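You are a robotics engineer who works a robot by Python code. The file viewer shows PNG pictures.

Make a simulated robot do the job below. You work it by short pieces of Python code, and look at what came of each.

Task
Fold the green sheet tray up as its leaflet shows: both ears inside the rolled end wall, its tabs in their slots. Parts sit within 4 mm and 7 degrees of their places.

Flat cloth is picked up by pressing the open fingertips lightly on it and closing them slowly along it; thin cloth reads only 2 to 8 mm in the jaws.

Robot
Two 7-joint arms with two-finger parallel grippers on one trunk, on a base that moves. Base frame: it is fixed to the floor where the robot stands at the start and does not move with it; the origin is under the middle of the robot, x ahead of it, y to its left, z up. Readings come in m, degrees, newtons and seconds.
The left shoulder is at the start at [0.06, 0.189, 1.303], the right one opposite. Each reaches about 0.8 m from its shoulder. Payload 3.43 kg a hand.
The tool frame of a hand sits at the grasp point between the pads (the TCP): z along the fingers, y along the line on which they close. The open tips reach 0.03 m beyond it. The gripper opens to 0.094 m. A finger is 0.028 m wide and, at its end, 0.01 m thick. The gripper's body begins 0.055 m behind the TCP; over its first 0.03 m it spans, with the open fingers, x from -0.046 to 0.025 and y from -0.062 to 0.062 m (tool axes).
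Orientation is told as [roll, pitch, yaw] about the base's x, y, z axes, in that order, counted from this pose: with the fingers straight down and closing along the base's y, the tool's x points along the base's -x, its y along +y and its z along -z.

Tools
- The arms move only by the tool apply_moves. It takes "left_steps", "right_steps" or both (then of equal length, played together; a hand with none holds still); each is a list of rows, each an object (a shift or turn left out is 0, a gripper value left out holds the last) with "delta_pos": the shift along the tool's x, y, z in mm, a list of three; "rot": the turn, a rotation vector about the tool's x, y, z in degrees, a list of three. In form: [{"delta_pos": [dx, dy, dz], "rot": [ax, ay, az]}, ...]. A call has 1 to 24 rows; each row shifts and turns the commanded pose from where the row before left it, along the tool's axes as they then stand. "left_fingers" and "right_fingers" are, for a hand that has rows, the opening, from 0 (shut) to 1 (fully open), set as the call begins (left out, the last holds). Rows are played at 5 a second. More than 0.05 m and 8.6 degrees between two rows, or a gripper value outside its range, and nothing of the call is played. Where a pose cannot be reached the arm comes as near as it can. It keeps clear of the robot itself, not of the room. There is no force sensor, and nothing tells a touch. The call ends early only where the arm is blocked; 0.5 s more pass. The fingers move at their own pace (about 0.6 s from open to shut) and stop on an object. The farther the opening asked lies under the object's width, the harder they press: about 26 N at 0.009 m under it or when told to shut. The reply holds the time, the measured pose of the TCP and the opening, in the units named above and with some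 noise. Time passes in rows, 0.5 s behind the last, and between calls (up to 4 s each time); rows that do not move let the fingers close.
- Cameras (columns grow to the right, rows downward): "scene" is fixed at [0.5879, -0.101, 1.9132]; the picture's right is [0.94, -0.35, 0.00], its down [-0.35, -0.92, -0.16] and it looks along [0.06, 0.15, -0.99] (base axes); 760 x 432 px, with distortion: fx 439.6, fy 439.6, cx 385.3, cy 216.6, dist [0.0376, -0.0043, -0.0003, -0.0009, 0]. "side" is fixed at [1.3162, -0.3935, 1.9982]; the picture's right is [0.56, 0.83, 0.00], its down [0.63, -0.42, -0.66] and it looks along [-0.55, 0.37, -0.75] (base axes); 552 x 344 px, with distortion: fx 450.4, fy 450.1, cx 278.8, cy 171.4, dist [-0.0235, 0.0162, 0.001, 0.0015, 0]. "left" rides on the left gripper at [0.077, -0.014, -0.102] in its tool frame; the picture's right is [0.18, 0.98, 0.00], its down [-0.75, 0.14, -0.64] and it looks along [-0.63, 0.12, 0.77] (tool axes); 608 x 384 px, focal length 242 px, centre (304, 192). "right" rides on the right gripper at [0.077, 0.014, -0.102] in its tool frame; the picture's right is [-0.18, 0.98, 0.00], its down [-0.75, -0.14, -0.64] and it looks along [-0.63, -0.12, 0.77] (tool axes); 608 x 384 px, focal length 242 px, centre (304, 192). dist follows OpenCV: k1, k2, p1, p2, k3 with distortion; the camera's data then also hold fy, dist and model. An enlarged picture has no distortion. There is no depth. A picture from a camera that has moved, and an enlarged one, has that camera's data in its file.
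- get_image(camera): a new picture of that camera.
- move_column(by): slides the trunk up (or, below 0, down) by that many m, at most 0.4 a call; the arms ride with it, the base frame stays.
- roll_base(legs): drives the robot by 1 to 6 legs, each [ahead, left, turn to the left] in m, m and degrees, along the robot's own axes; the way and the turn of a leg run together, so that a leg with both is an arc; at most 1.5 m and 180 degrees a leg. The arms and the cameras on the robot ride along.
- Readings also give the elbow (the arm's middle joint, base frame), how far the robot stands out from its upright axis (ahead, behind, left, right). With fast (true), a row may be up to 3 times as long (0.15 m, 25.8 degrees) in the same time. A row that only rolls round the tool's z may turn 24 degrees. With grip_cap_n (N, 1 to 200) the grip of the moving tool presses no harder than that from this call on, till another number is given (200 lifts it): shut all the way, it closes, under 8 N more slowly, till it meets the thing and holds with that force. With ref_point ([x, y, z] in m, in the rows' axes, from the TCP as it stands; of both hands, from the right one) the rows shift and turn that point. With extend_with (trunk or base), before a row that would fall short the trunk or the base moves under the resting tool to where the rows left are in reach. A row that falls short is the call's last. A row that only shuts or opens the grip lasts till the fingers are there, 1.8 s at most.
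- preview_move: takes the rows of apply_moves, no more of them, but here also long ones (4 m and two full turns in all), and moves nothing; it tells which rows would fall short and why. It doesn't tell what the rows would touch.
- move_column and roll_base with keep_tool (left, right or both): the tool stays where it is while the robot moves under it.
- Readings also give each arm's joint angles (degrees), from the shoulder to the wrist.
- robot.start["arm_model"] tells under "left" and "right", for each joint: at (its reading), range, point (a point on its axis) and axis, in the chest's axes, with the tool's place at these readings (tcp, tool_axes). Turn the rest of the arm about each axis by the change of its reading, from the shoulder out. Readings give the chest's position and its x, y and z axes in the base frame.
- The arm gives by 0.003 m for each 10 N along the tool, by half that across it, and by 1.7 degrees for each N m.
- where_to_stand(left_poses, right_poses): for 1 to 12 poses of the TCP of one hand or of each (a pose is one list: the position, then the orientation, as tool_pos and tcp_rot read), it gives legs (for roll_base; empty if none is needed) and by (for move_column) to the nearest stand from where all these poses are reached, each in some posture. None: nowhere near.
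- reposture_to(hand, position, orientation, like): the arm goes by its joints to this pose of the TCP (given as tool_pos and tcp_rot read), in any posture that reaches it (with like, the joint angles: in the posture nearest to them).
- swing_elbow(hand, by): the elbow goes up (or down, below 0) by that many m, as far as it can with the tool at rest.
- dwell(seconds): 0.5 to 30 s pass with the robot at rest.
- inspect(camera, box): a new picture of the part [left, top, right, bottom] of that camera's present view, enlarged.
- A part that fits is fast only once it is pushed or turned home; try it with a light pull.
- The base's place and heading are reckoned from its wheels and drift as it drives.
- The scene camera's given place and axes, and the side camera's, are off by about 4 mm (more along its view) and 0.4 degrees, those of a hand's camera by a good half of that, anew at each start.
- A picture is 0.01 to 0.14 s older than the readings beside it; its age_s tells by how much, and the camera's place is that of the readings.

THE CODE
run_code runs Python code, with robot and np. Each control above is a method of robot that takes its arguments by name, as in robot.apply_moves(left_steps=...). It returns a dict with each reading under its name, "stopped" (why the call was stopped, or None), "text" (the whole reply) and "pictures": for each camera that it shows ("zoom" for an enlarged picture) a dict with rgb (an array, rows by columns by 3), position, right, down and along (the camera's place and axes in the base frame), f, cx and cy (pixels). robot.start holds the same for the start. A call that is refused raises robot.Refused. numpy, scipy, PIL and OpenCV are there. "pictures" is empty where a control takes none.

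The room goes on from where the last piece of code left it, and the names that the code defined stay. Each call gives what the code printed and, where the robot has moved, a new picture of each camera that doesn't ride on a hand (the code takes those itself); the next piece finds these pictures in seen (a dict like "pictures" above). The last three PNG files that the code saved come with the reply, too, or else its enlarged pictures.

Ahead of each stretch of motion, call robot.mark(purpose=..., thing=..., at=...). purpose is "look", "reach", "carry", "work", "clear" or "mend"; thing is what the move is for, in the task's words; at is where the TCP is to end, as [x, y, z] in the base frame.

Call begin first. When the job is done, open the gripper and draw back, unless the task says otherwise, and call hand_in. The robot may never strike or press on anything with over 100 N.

Request:
begin()

```text
The code runs in /workdir/runs/start0.
time: 0.0
left_tool_pos: [0.3333, 0.1092, 1.1839]
left_tcp_rot: [0.1, 0.1, 0.0]
left_gripper_width: 0.0942
left_joint angles: [-16.5, 8.7, 10.4, 128.2, 0.0, 32.7, 16.5]
left_elbow: [0.1634, 0.1602, 1.6002]
right_tool_pos: [0.3304, -0.1185, 1.156]
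right_tcp_rot: [0.1, 0.1, 0.1]
right_gripper_width: 0.0939
right_joint angles: [-14.6, 7.5, 19.1, 126.2, 0.0, 27.1, 14.6]
right_elbow: [0.1777, -0.1562, 1.5854]
trunk travel left (down, up): [-0.875, 0.115]
robot x, y, heading: [0.0018, 0.0012, 0.2]
stands out: [0.384, 0.23, 0.27, 0.269]
chest position: [0.0015, 0.0005, 1.302]
chest axes: [[1.0, 0.0, -0.001], [0.0, 1.0, 0.0], [0.001, 0.0, 1.0]]
at 0 s; pictures: scene, side
```

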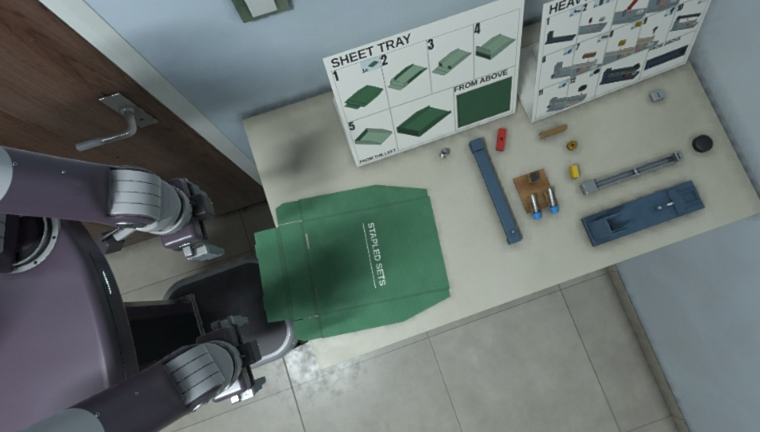

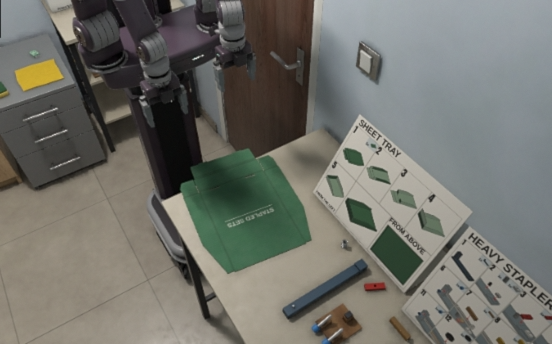

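```python
print(robot.start.keys())
print(robot.start['text'])
print(robot.start['arm_model'])
r=robot.inspect(camera='scene',box=[320,0,530,170])
r=robot.inspect(camera='scene',box=[240,170,470,350])
r=robot.inspect(camera='side',box=[305,105,480,295])
```

```text
dict_keys(['stopped', 'text', 'time', 'left_tool_pos', 'left_tcp_rot', 'left_gripper_width', 'left_joint angles', 'left_elbow', 'right_tool_pos', 'right_tcp_rot', 'right_gripper_width', 'right_joint angles', 'right_elbow', 'trunk travel left (down, up)', 'robot x, y, heading', 'stands out', 'chest position', 'chest axes', 'pictures', 'arm_model'])
time: 0.0
left_tool_pos: [0.3333, 0.1092, 1.1839]
left_tcp_rot: [0.1, 0.1, 0.0]
left_gripper_width: 0.0942
left_joint angles: [-16.5, 8.7, 10.4, 128.2, 0.0, 32.7, 16.5]
left_elbow: [0.1634, 0.1602, 1.6002]
right_tool_pos: [0.3304, -0.1185, 1.156]
right_tcp_rot: [0.1, 0.1, 0.1]
right_gripper_width: 0.0939
right_joint angles: [-14.6, 7.5, 19.1, 126.2, 0.0, 27.1, 14.6]
right_elbow: [0.1777, -0.1562, 1.5854]
trunk travel left (down, up): [-0.875, 0.115]
robot x, y, heading: [0.0018, 0.0012, 0.2]
stands out: [0.384, 0.23, 0.27, 0.269]
chest position: [0.0015, 0.0005, 1.302]
chest axes: [[1.0, 0.0, -0.001], [0.0, 1.0, 0.0], [0.001, 0.0, 1.0]]
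{'left': {'at': [-16.53, 8.69, 10.4, 128.21, -0.01, 32.7, 16.54], 'range': [[-129.0, 129.0], [-18.0, 155.0], [-26.0, 95.0], [2.0, 147.0], [-164.0, 164.0], [-115.0, 55.0], [-172.0, 172.0]], 'point': [[0.0588, 0.1889, -0.0995], [0.0587, 0.1889, 0.0005], [0.0816, 0.182, 0.1574], [0.1626, 0.1579, 0.2962], [0.2355, 0.1363, 0.2421], [0.3309, 0.1081, 0.0875], [0.331, 0.1081, 0.0175]], 'axis': [[-0.001, 0.0, 1.0], [0.2846, 0.9587, 0.0003], [0.2846, 0.9587, 0.0003], [0.2846, 0.9587, 0.0003], [-0.5187, 0.1537, 0.841], [0.2846, 0.9586, 0.0003], [-0.001, 0.0, 1.0]], 'slides': [False, False, False, False, False, False, False], 'tcp': [0.3311, 0.1081, -0.1175], 'tool_axes': [[-1.0, 0.0, -0.001], [0.0, 1.0, 0.0], [0.001, 0.0, -1.0]]}, 'right': {'at': [-14.56, 7.48, 19.14, 126.24, 0.0, 27.14, 14.56], 'range': [[-129.0, 129.0], [-18.0, 155.0], [-26.0, 95.0], [2.0, 147.0], [-164.0, 164.0], [-115.0, 55.0], [-172.0, 172.0]], 'point': [[0.0588, -0.1888, -0.0995], [0.0587, -0.1888, 0.0005], [0.0786, -0.1836, 0.1579], [0.1773, -0.1579, 0.2844], [0.2455, -0.1403, 0.2233], [0.3268, -0.1192, 0.0597], [0.3269, -0.1192, -0.0103]], 'axis': [[0.001, 0.0, -1.0], [-0.2513, 0.9679, -0.0003], [-0.2513, 0.9679, -0.0003], [-0.2513, 0.9679, -0.0003], [0.4424, 0.1146, -0.8895], [-0.2513, 0.9679, -0.0003], [0.001, 0.0, -1.0]], 'slides': [False, False, False, False, False, False, False], 'tcp': [0.327, -0.1192, -0.1453], 'tool_axes': [[-1.0, 0.0, -0.001], [0.0, 1.0, 0.0], [0.001, 0.0, -1.0]]}}
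at 0 s; pictures: 002_zoom.png, 003_zoom.png, 004_zoom.png
```

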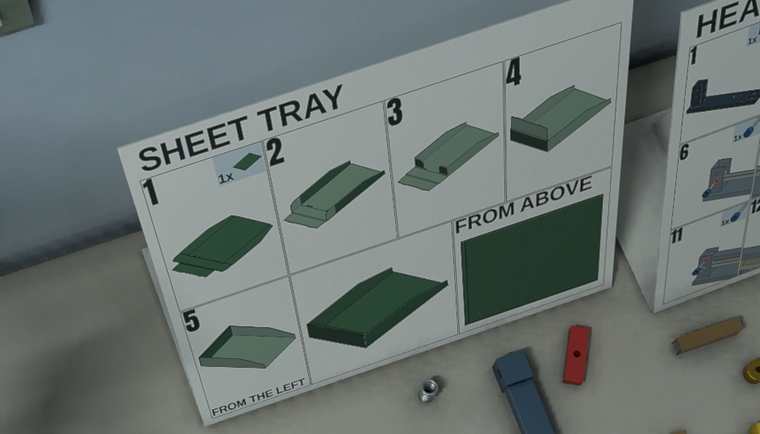

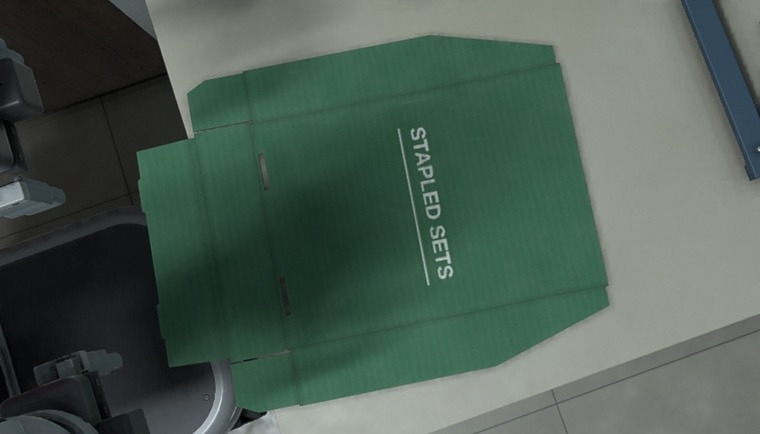

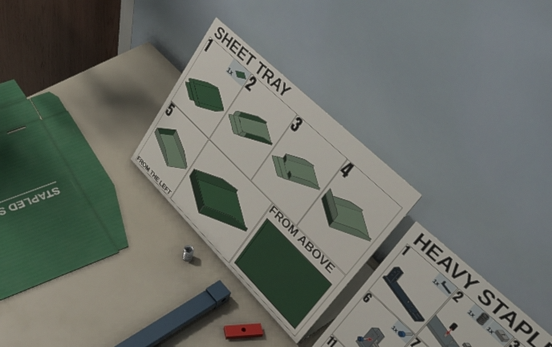

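```python
r=robot.inspect(camera='scene',box=[330,45,440,115])
r=robot.inspect(camera='scene',box=[420,15,530,85])
r=robot.inspect(camera='scene',box=[345,90,465,168])
```

```text
at 0 s; pictures: 005_zoom.png, 006_zoom.png, 007_zoom.png
```

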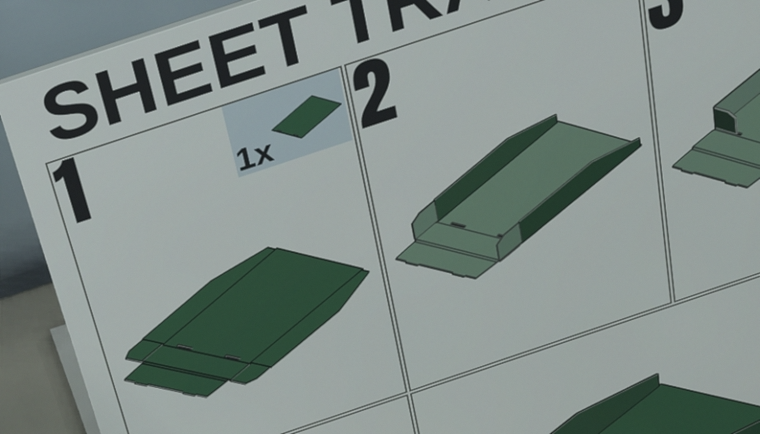

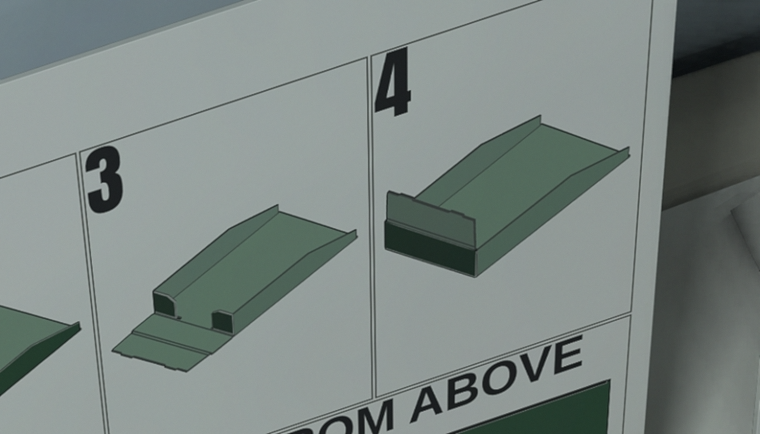

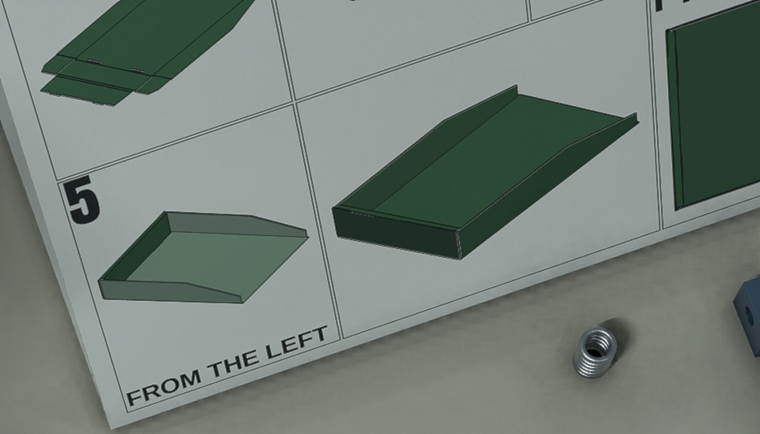

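```python
r=robot.inspect(camera='scene',box=[245,185,375,275])
r=robot.inspect(camera='scene',box=[245,265,375,355])
r=robot.inspect(camera='side',box=[160,130,330,290])
```

```text
at 0 s; pictures: 008_zoom.png, 009_zoom.png, 010_zoom.png
```

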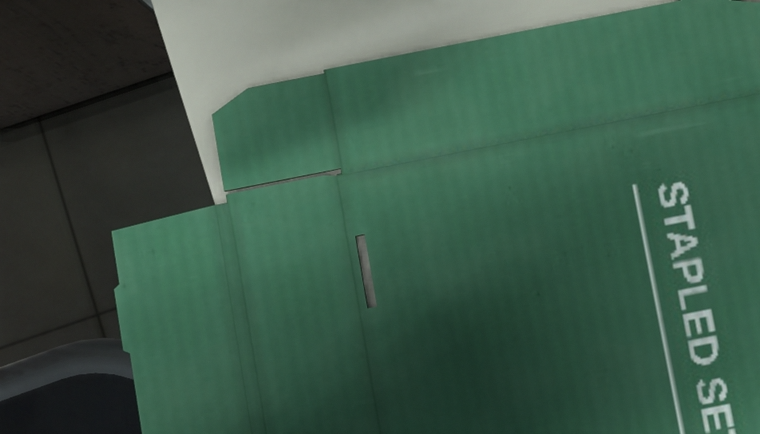

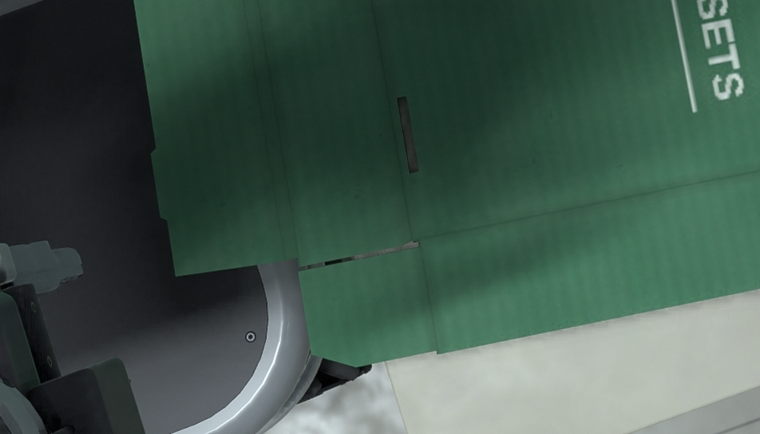

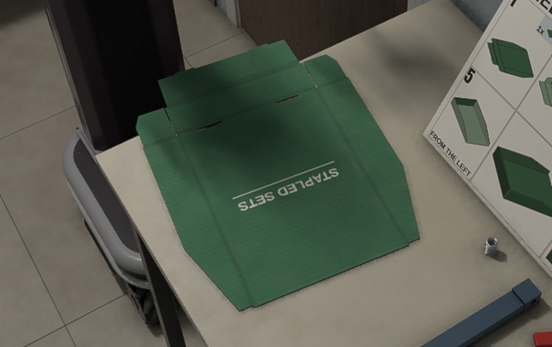

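```python
import cv2
from PIL import Image
from scipy.spatial.transform import Rotation as Rot
def ray(p,u,v):
    if 'dist' in p and p['dist'] is not None and np.any(np.array(p['dist'])!=0):
        K=np.array([[p['f'],0,p['cx']],[0,p.get('fy',p['f']),p['cy']],[0,0,1.]])
        x,y=cv2.undistortPoints(np.array([[[u,v]]],float),K,np.array(p['dist'],float))[0,0]
    else:
        x,y=(u-p['cx'])/p['f'],(v-p['cy'])/p.get('fy',p['f'])
    d=np.array(p['right'])*x+np.array(p['down'])*y+np.array(p['along'])
    return np.array(p['position'],float),d/np.linalg.norm(d)
def onz(p,u,v,z):
    o,d=ray(p,u,v); return o+d*(z-o[2])/d[2]
def tri(*obs):
    A=np.zeros((3,3));b=np.zeros(3);R=[]
    for p,u,v in obs:
        o,d=ray(p,u,v);M=np.eye(3)-np.outer(d,d);A+=M;b+=M@o;R.append((o,M))
    X=np.linalg.solve(A,b)
    return X,[round(1000*np.linalg.norm(M@(X-o)),1) for o,M in R]
def proj(p,X):
    X=np.atleast_2d(np.array(X,float))-np.array(p['position'])
    c=np.stack([X@np.array(p['right']),X@np.array(p['down']),X@np.array(p['along'])],1)
    if 'dist' in p and p['dist'] is not None and np.any(np.array(p['dist'])!=0):
        K=np.array([[p['f'],0,p['cx']],[0,p.get('fy',p['f']),p['cy']],[0,0,1.]])
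        return cv2.projectPoints(c,np.zeros(3),np.zeros(3),K,np.array(p['dist'],float))[0][:,0]
    return np.stack([p['cx']+p['f']*c[:,0]/c[:,2],p['cy']+p.get('fy',p['f'])*c[:,1]/c[:,2]],1)
def zoom(cam,box):
    return robot.inspect(camera=cam,box=box)['pictures']['zoom']
np.set_printoptions(precision=4,suppress=True)
A=zoom('scene',[240,170,470,350]);B=zoom('side',[160,130,330,290])
print({k:v for k,v in A.items() if k!='rgb'})
print({k:v for k,v in B.items() if k!='rgb'})
pairs={'farL':((553,45),(420,238)),'farR':((609,305),(239,308)),'kinkL':((432,35),(403,166)),'kinkR':((497,366),(182,249)),
'flapL':((137,152),(284,41)),'flapR':((169,367),(158,80)),'earL':((188,94),(327,54)),'slotL':((264,171),(287,98)),'slotR':((285,297),(210,124))}
for k,(a,b) in pairs.items(): print(k,tri((A,*a),(B,*b)))
```

```text
{'position': array([ 0.5879, -0.101 ,  1.9132]), 'right': array([ 0.9356, -0.3529,  0.    ]), 'down': array([-0.3484, -0.9236, -0.16  ]), 'along': array([ 0.0565,  0.1497, -0.9871]), 'f': 1063.8, 'cx': 452.4, 'cy': 112.5, 'age_s': 0.1}
{'position': array([ 1.3162, -0.3935,  1.9982]), 'right': array([0.5566, 0.8307, 0.    ]), 'down': array([ 0.6253, -0.419 , -0.6584]), 'along': array([-0.5469,  0.3665, -0.7527]), 'f': 972.3, 'cx': 349.3, 'cy': 89.6, 'age_s': 0.053}
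farL (array([0.7683, 0.0887, 0.8615]), [np.float64(1.4), np.float64(1.4)])
farR (array([ 0.7241, -0.1709,  0.864 ]), [np.float64(1.9), np.float64(1.9)])
kinkL (array([0.6571, 0.1408, 0.8633]), [np.float64(1.0), np.float64(1.0)])
kinkR (array([ 0.601 , -0.1885,  0.8587]), [np.float64(0.1), np.float64(0.1)])
flapL (array([0.3387, 0.1333, 0.8551]), [np.float64(0.1), np.float64(0.1)])
flapR (array([ 0.304 , -0.0773,  0.8584]), [np.float64(0.3), np.float64(0.3)])
earL (array([0.4067, 0.1713, 0.861 ]), [np.float64(1.4), np.float64(1.4)])
slotL (array([0.4528, 0.0694, 0.8638]), [np.float64(0.3), np.float64(0.3)])
slotR (array([ 0.4318, -0.0538,  0.8632]), [np.float64(0.6), np.float64(0.6)])
at 0 s; pictures: 011_zoom.png, 012_zoom.png
```

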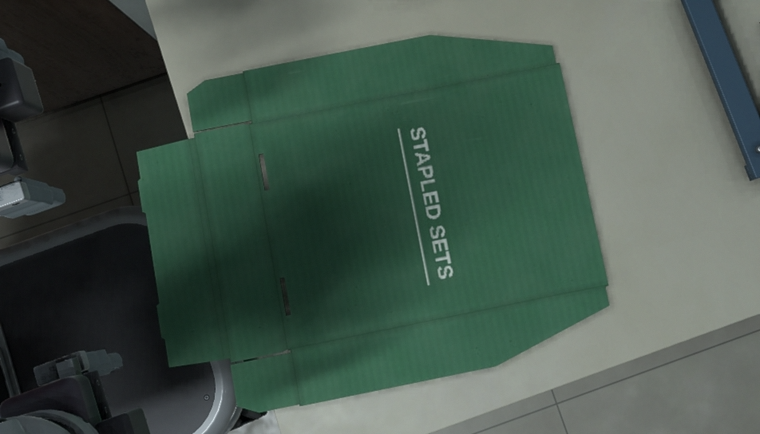

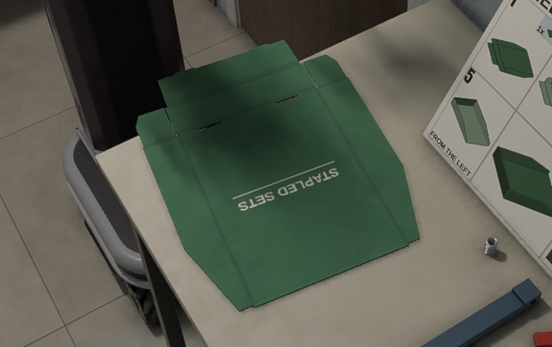

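```python
def img(cam): return robot.get_image(camera=cam)['pictures'][cam]
def save(p,name,s=1):
    a=p['rgb'] if isinstance(p,dict) else p
    if s!=1: a=cv2.resize(a,None,fx=s,fy=s,interpolation=cv2.INTER_CUBIC)
    Image.fromarray(a).save(name)
L0=img('left');R0=img('right')
save(L0,'L0.png',2);save(R0,'R0.png',2)
print({k:v for k,v in L0.items() if k!='rgb'})
print({k:v for k,v in R0.items() if k!='rgb'})
```

```text
{'position': array([0.2572, 0.0947, 1.2879]), 'right': array([-0.1855,  0.9826,  0.0005]), 'down': array([0.7538, 0.1419, 0.6415]), 'along': array([ 0.6303,  0.1193, -0.7671]), 'f': 241.8, 'cx': 304.0, 'cy': 192.0, 'age_s': 0.039}
{'position': array([ 0.2517, -0.1049,  1.258 ]), 'right': array([ 0.1843,  0.9829, -0.0008]), 'down': array([ 0.7539, -0.1409,  0.6417]), 'along': array([ 0.6306, -0.1189, -0.767 ]), 'f': 241.8, 'cx': 304.0, 'cy': 192.0, 'age_s': 0.018}
at 0 s; pictures: L0.png, R0.png
```

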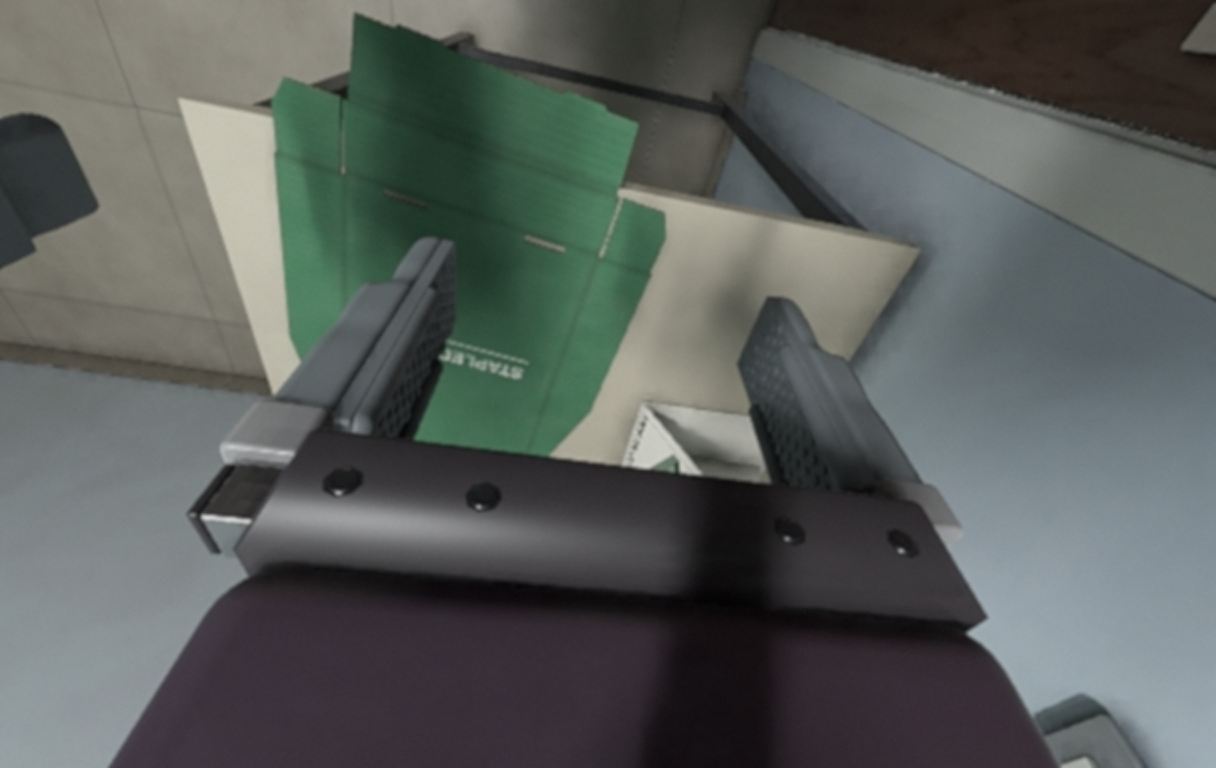

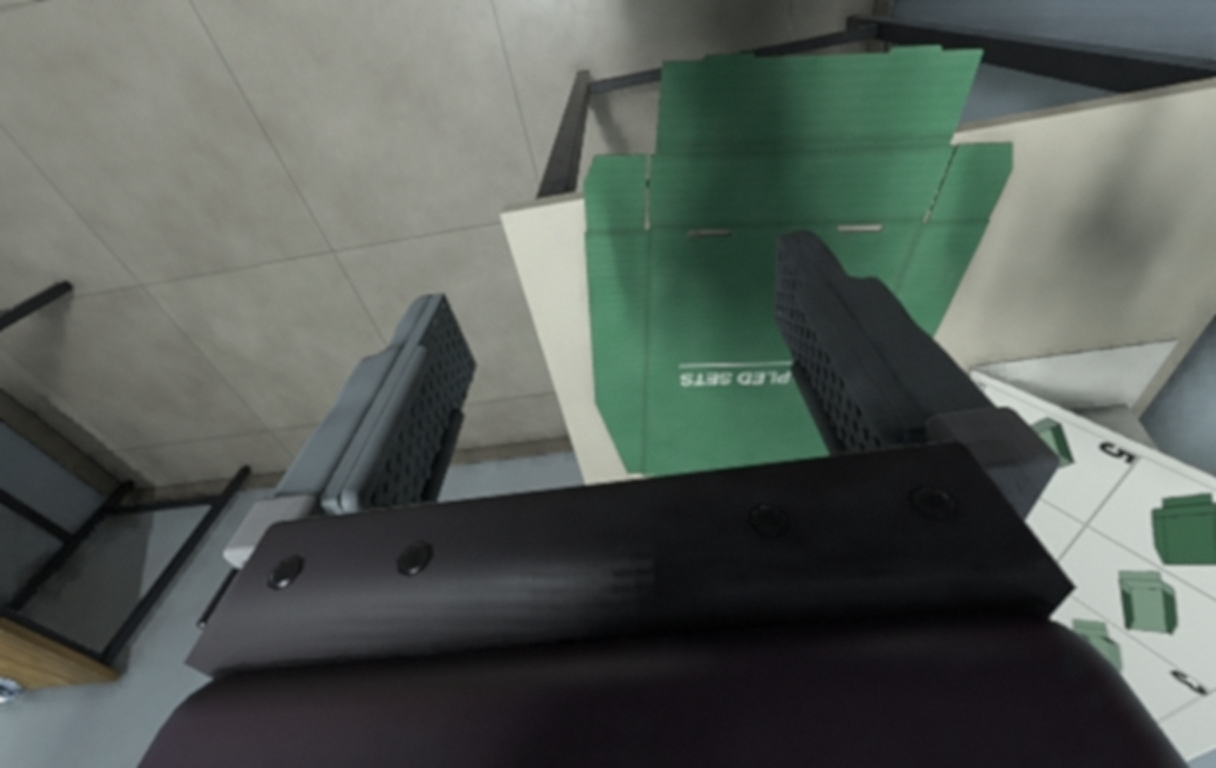

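```python
ZL=zoom('left',[125,0,345,140]);ZR=zoom('right',[280,10,520,160])
save(ZL,'a.png',2);save(ZR,'b.png',2)
```

```text
at 0 s; pictures: a.png, b.png
```

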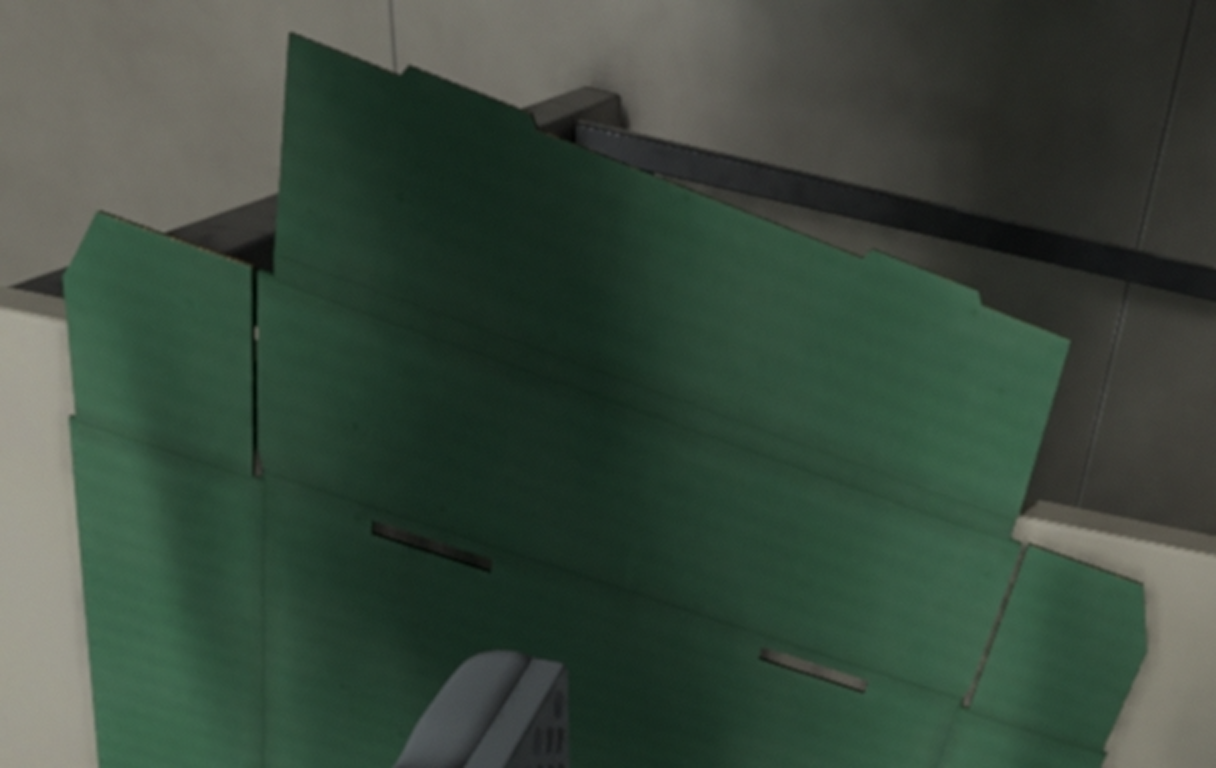

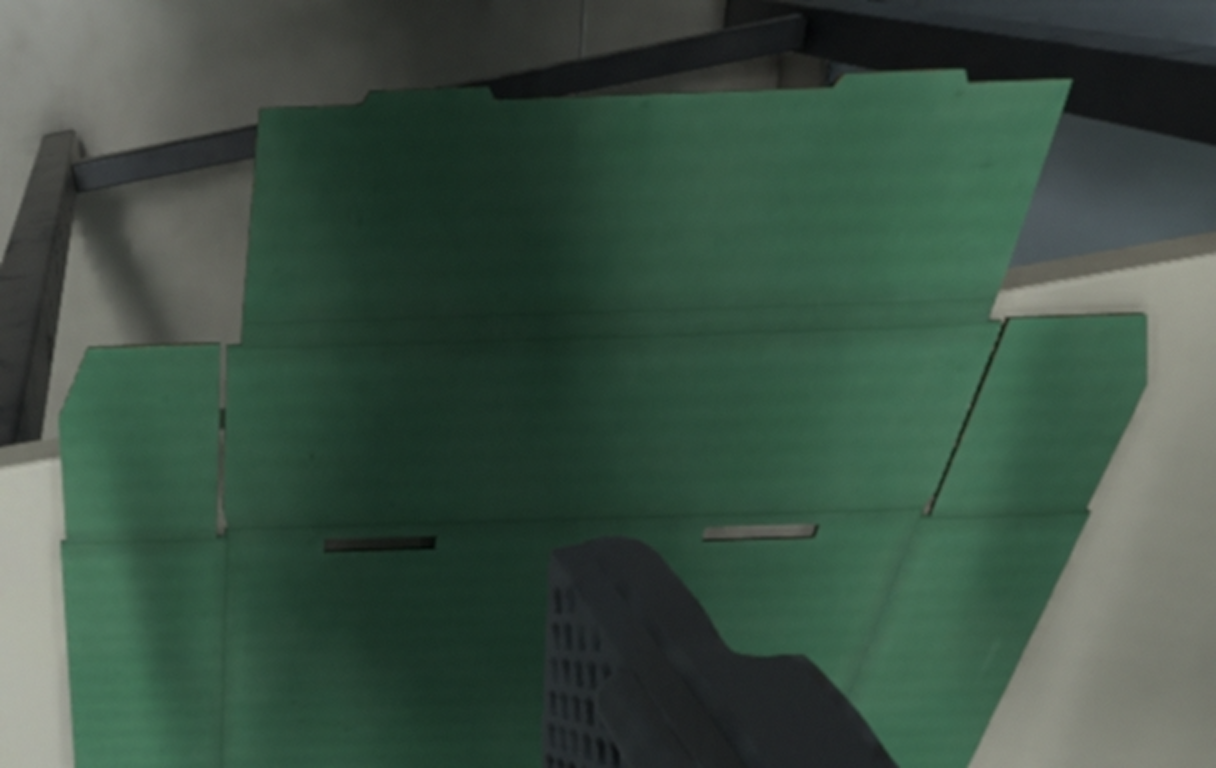

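```python
S1=zoom('scene',[245,185,375,275]);S2=zoom('scene',[245,265,375,355])
def h(p,u,v): return (p,(u+.5)/2-.5,(v+.5)/2-.5)
pts={
'flapR':[h(ZL,290,33),h(ZR,259,109),(S2,175,276)],
'flapL':[h(ZL,1070,341),h(ZR,1073,78),(S1,111,231)],
'earR_tip':[h(ZL,99,211),h(ZR,86,347),(S2,310,355)],
'earL_tip':[h(ZL,1143,583),h(ZR,1146,314),(S1,212,115)],
'cornR':[h(ZL,259,476),h(ZR,222,534),(S2,417,243)],
'cornL':[h(ZL,966,707),h(ZR,928,516),(S1,340,172)],
'wallR_top':[h(ZL,70,416),h(ZR,62,541),(S2,438,354)],
'wallL_top':[h(ZL,1107,752),h(ZR,1091,511),(S1,324,69)],
'slotR':[h(ZL,432,546),h(ZR,379,544),(S2,408,135)],
'slotL':[h(ZL,813,671),h(ZR,760,532),(S1,366,271)],
}
for k,o in pts.items():
    X,e=tri(*o); X2,e2=tri(*o[:2]); print(k,X,np.array(e),X2,np.array(e2))
```

```text
flapR [ 0.3041 -0.0771  0.8599] [3.2 3.2 0.6] [ 0.3041 -0.0767  0.8605] [3.2 3.2]
flapL [0.3374 0.1348 0.8617] [1.7 4.4 3.1] [0.3354 0.1342 0.8675] [2.6 2.6]
earR_tip [ 0.3541 -0.135   0.8598] [3.5 2.5 1.2] [ 0.3553 -0.1355  0.8568] [2.9 2.9]
earL_tip [0.4029 0.1737 0.861 ] [0.7 4.  3.7] [0.3996 0.1726 0.8675] [1.6 1.6]
cornR [ 0.4193 -0.1028  0.86  ] [3.  2.2 1.6] [ 0.4203 -0.1024  0.8584] [2.4 2.4]
cornL [0.4549 0.124  0.8619] [1.5 3.4 3.9] [0.4526 0.1248 0.8657] [1.5 1.5]
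wallR_top [ 0.4117 -0.1557  0.8599] [3.  2.1 1.5] [ 0.4131 -0.1559  0.8576] [2.4 2.4]
wallL_top [0.4636 0.1766 0.8606] [0.6 3.7 3.8] [0.4598 0.1758 0.8667] [1.2 1.2]
slotR [ 0.4319 -0.0521  0.8603] [2.4 2.1 2. ] [ 0.4321 -0.051   0.8604] [2. 2.]
slotL [0.4512 0.0715 0.8611] [1.8 3.2 2.9] [0.4494 0.0724 0.8645] [2. 2.]
at 0 s; pictures: 017_zoom.png, 018_zoom.png
```

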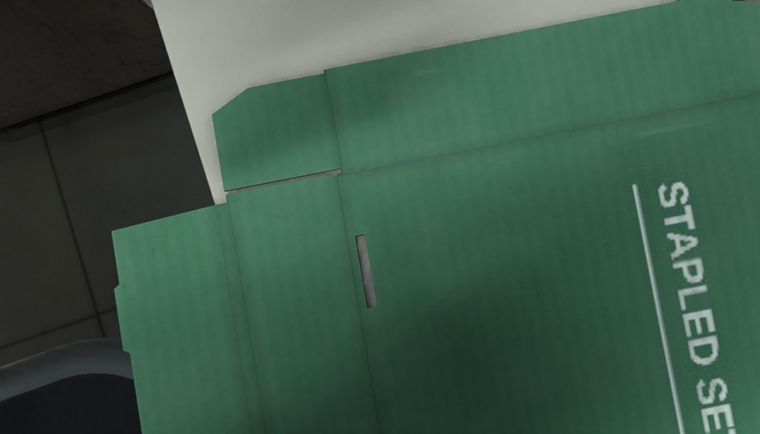

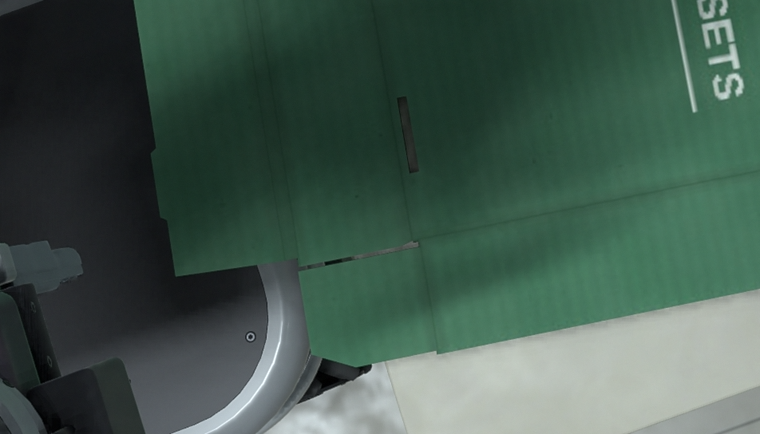

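```python
def Rz(a): a=np.radians(a);return np.array([[np.cos(a),-np.sin(a),0],[np.sin(a),np.cos(a),0],[0,0,1]])
class Fr:
    def __init__(s,o,yaw): s.o=np.array(o,float);s.yaw=yaw;s.R=Rz(yaw)
    def w(s,p): return s.o+np.array(p,float)/1000@s.R.T
    def l(s,X): return (np.array(X,float)-s.o)@s.R*1000
F=Fr([0.4371,0.0106,0.861],-8.9)
def rect(ps,F,ur,vr,z=0,sc=4,grid=10,gain=1.5):
    us=np.arange(ur[0],ur[1],1/sc);vs=np.arange(vr[1],vr[0],-1/sc)
    U,V=np.meshgrid(us,vs)
    X=F.w(np.stack([U.ravel(),V.ravel(),np.full(U.size,z)],1))
    out=np.zeros(U.shape+(3,),np.uint8)
    for p in ps:
        q=proj(p,X).reshape(U.shape+(2,)).astype(np.float32)
        im=cv2.remap(p['rgb'],q[...,0],q[...,1],cv2.INTER_CUBIC)
        H,W=p['rgb'].shape[:2]
        m=(q[...,0]>1)&(q[...,0]<W-2)&(q[...,1]>1)&(q[...,1]<H-2)
        out[m]=im[m]
    out=np.clip(out.astype(float)*gain,0,255).astype(np.uint8)
    if grid:
        for u in range(int(np.ceil(ur[0]/grid))*grid,ur[1],grid):
            x=int((u-ur[0])*sc)
            for v in range(int(np.ceil(vr[0]/grid))*grid,vr[1],grid):
                y=int((vr[1]-v)*sc); cv2.circle(out,(x,y),1,(255,255,0) if u and v else (255,0,0),-1)
            if u%(2*grid)==0: cv2.putText(out,str(u),(x-10,12),0,.4,(255,255,255),1)
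        for v in range(int(np.ceil(vr[0]/grid))*grid,vr[1],grid):
            if v%(2*grid)==0: cv2.putText(out,str(v),(0,int((vr[1]-v)*sc)+4),0,.4,(255,255,255),1)
    return out
S3=zoom('scene',[350,175,480,265]);S4=zoom('scene',[350,250,480,340])
save(rect([A,S1,S2,S3,S4],F,(-140,340),(-220,220),sc=2.4),'a.png')
save(rect([A,S1,S2],F,(-135,45),(30,180),sc=6),'b.png')
save(rect([A,S1,S2],F,(-135,45),(-180,-30),sc=6),'c.png')
```

```text
at 0 s; pictures: a.png, b.png, c.png
```

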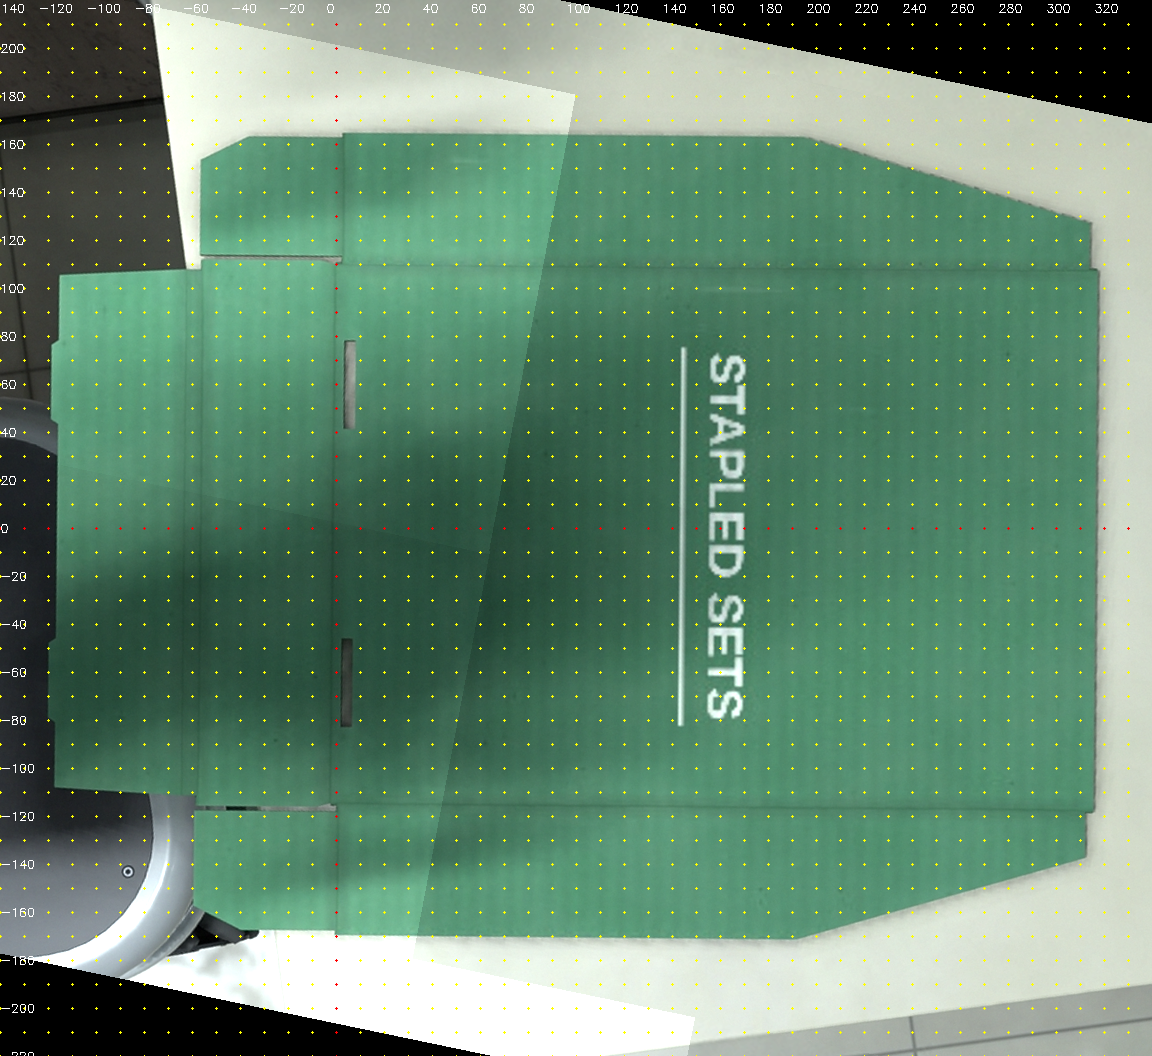

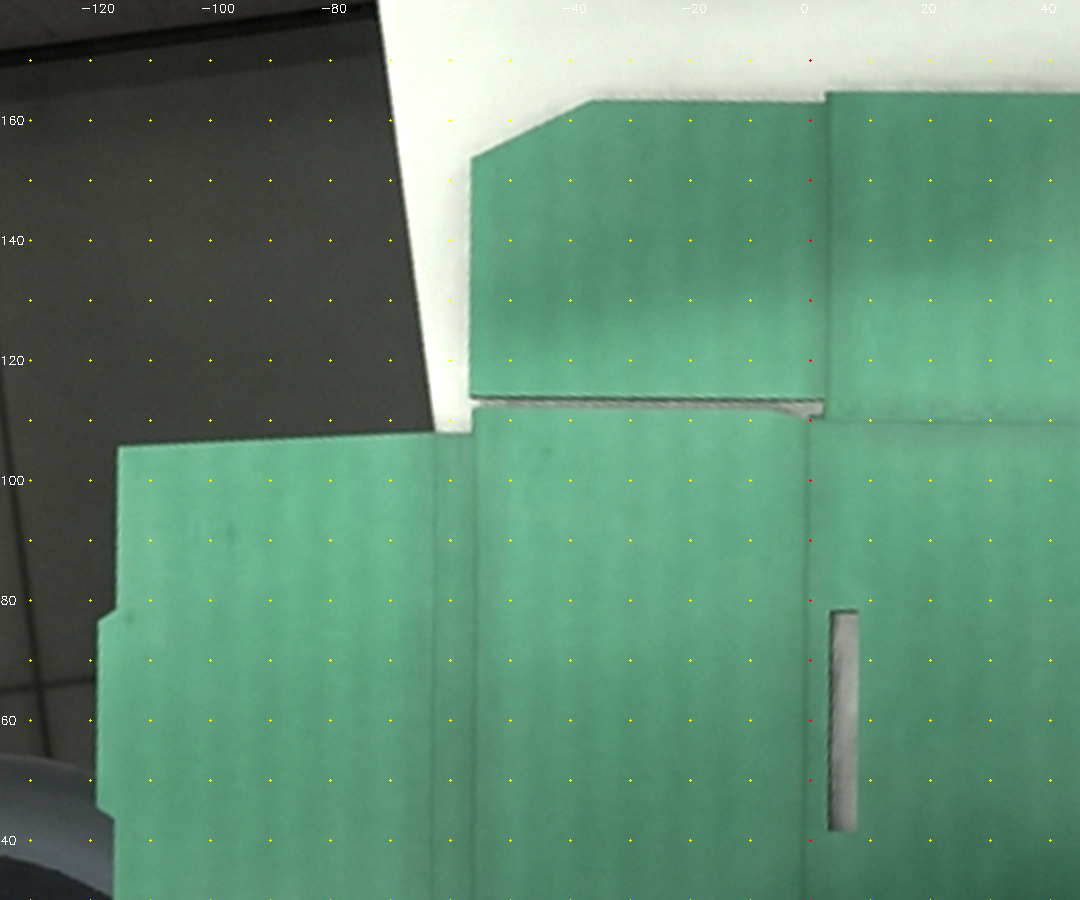

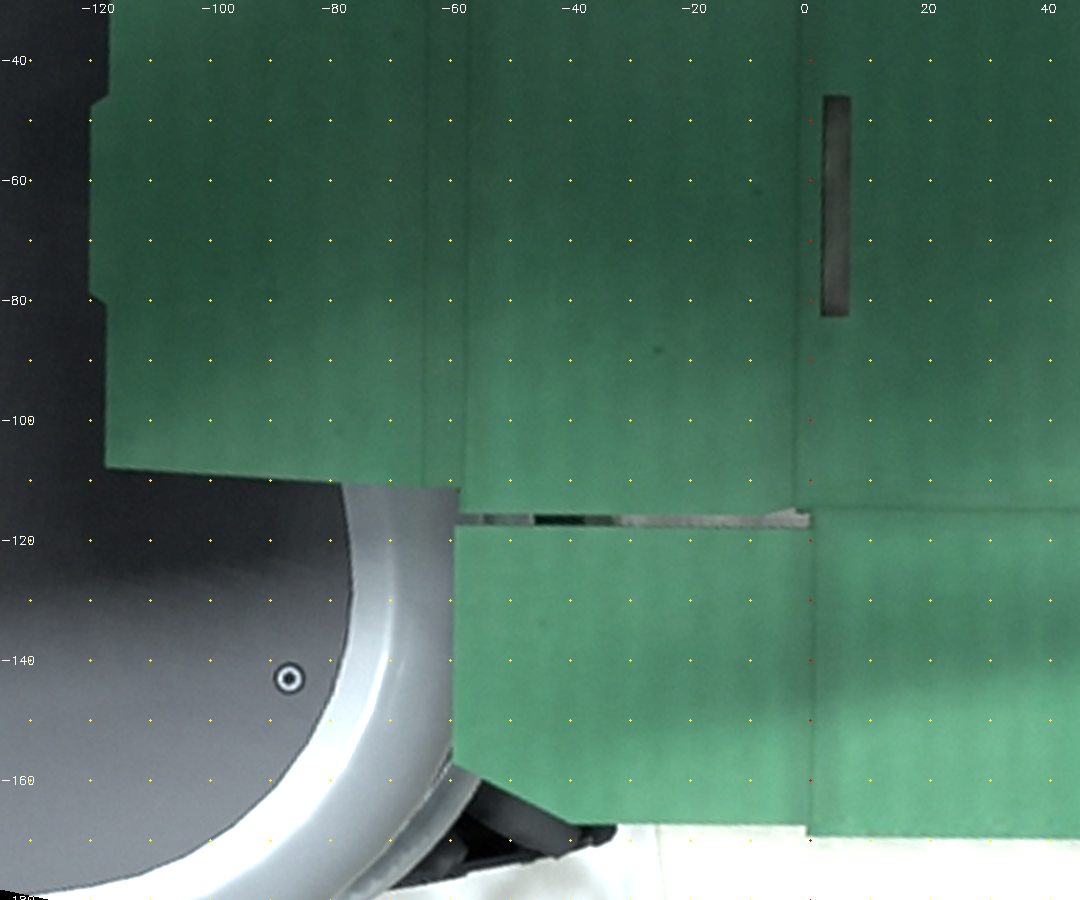

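```python
SC=img('scene');SD=img('side')
print('corner near-left',tri((SC,243.5,119.5),(SD,321,128),h(L0,922,249)))
print('corner near-right',tri((SC,321,368),(SD,163,201),h(L0,179,99),h(R0,501,214)))
for n,uv in dict(nl=(243.5,119.5),nr=(321,368),farR=(759,212),farL=(690,62),leafL=(358,166),leafR=(516,112),spring=(444,153),bar=(515,240)).items(): print(n,onz(SC,*uv,0.859))
print('handle',tri((SC,80,146),(SD,271,53)),tri((SC,128,113),(SD,297,66)))
print('leaflet top left',tri((SC,323,58),(SD,360,114)))
print('switch',tri((SC,262,5),(SD,366,62)))
z1=zoom('scene',[0,0,380,216]);z2=zoom('side',[100,0,400,187])
```

```text
corner near-left (array([0.3966, 0.4165, 0.8549]), [np.float64(5.8), np.float64(5.5), np.float64(5.9)])
corner near-right (array([ 0.3858, -0.2179,  0.8588]), [np.float64(0.8), np.float64(3.2), np.float64(2.3), np.float64(4.7)])
nl [0.4032 0.4144 0.859 ]
nr [ 0.3866 -0.2178  0.859 ]
farR [ 1.4848 -0.245   0.859 ]
farL [1.5079 0.157  0.859 ]
leafL [0.6298 0.2013 0.859 ]
leafR [1.0498 0.1921 0.859 ]
spring [0.8412 0.1572 0.859 ]
bar [ 0.9197 -0.1044  0.859 ]
handle (array([0.1003, 0.3904, 1.0226]), [np.float64(4.2), np.float64(4.2)]) (array([0.2044, 0.4359, 1.0076]), [np.float64(3.6), np.float64(3.6)])
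leaflet top left (array([0.6302, 0.3485, 1.1266]), [np.float64(0.6), np.float64(0.6)])
switch (array([0.5612, 0.4081, 1.2413]), [np.float64(2.2), np.float64(2.2)])
at 0 s; pictures: 023_zoom.png, 024_zoom.png
```

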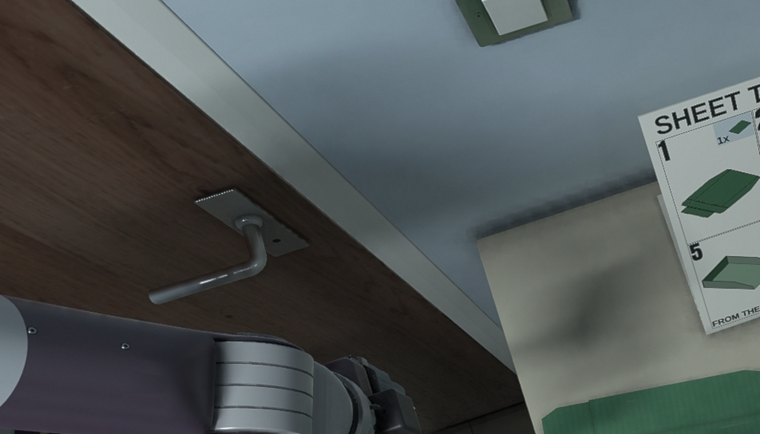

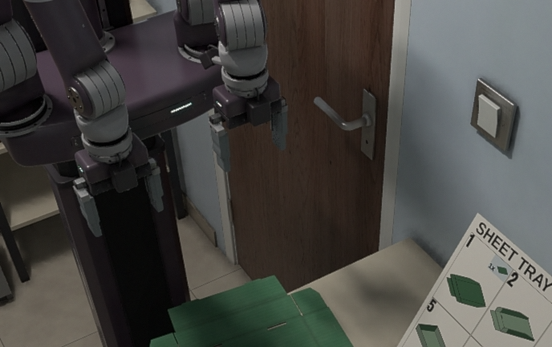

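```python
z1=zoom('side',[120,25,280,125]);z2=zoom('scene',[90,160,250,270]);z3=zoom('scene',[140,300,300,420])
save(z1,'a.png',2);save(z2,'b.png',1.5);save(z3,'c.png',1.5)
```

```text
at 0 s; pictures: a.png, b.png, c.png
```

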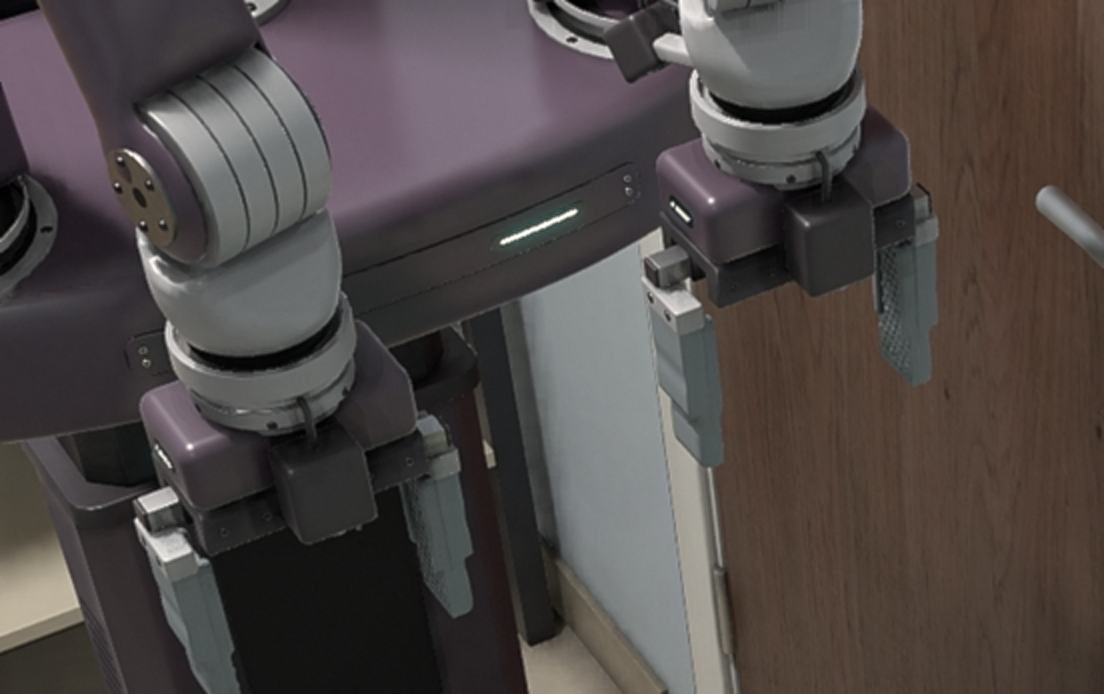

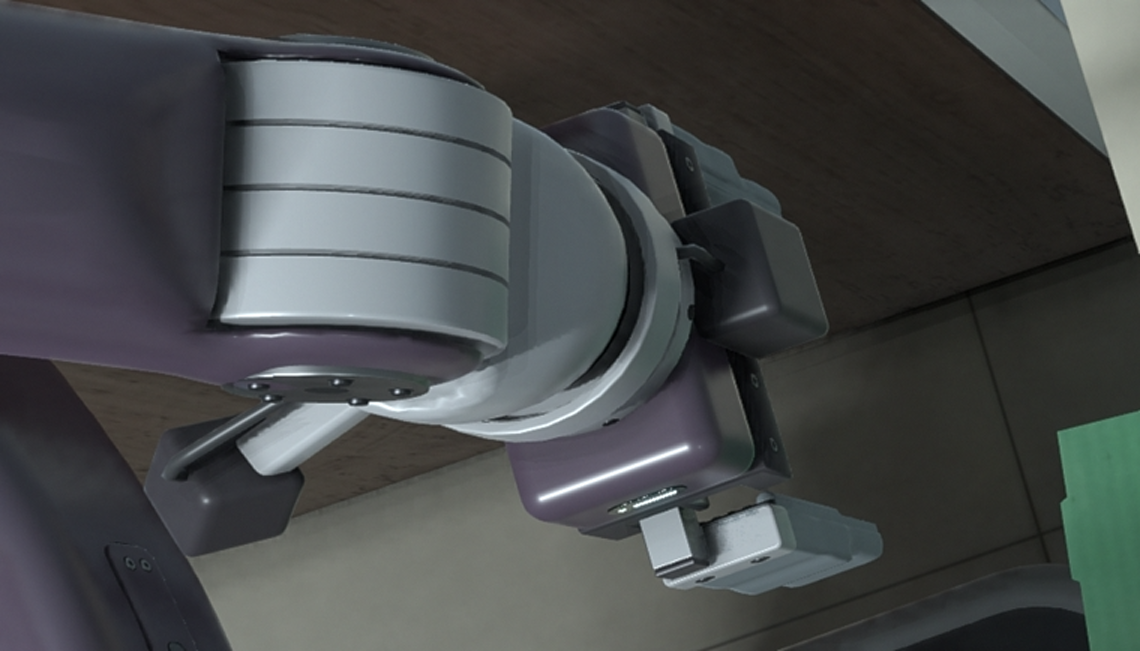

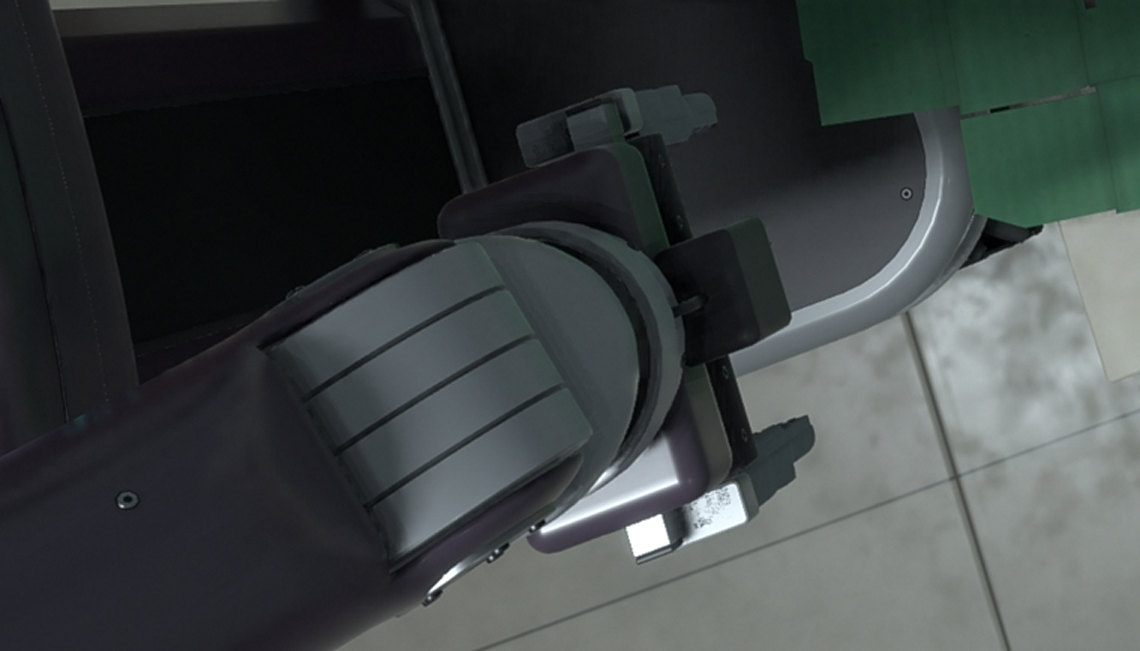

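```python
R0m=np.diag([-1.,1,-1])
def rpy2R(r): return Rot.from_euler('xyz',r,degrees=True).as_matrix()@R0m
def R2rpy(R): return Rot.from_matrix(R@R0m).as_euler('xyz',degrees=True)
st=robot.start
def pose(st,hand): return np.array(st[hand+'_tool_pos']),rpy2R(st[hand+'_tcp_rot'])
def totool(p,st,hand):
    P,R=pose(st,hand);q=dict(p)
    q['position']=R.T@(np.array(p['position'])-P)
    for k in('right','down','along'): q[k]=R.T@np.array(p[k])
    return q
Z=zoom('right',[340,95,540,255]); Zt=totool(Z,st,'right')
im=Z['rgb'].copy(); im=cv2.resize(np.clip(im*2.2,0,255).astype(np.uint8),None,fx=2,fy=2,interpolation=cv2.INTER_CUBIC)
for x in (-14,-7,0,7,14):
    for z in range(-50,31,10):
        u,v=proj(Zt,np.array([x,47,z])/1000)[0]; cv2.circle(im,(int(2*u),int(2*v)),2,(255,255,0) if z else (255,0,0),-1)
save(im,'a.png')
Z=zoom('right',[100,130,300,280]); Zt=totool(Z,st,'right')
im=Z['rgb'].copy(); im=cv2.resize(np.clip(im*1.7,0,255).astype(np.uint8),None,fx=2,fy=2,interpolation=cv2.INTER_CUBIC)
for x in (-14,-7,0,7,14):
    for z in range(-50,31,10):
        u,v=proj(Zt,np.array([x,-47,z])/1000)[0]; cv2.circle(im,(int(2*u),int(2*v)),2,(255,255,0) if z else (255,0,0),-1)
save(im,'b.png')
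Z=zoom('left',[0,20,130,170]);save(Z,'c.png',1.5)
```

```text
at 0 s; pictures: a.png, b.png, c.png
```

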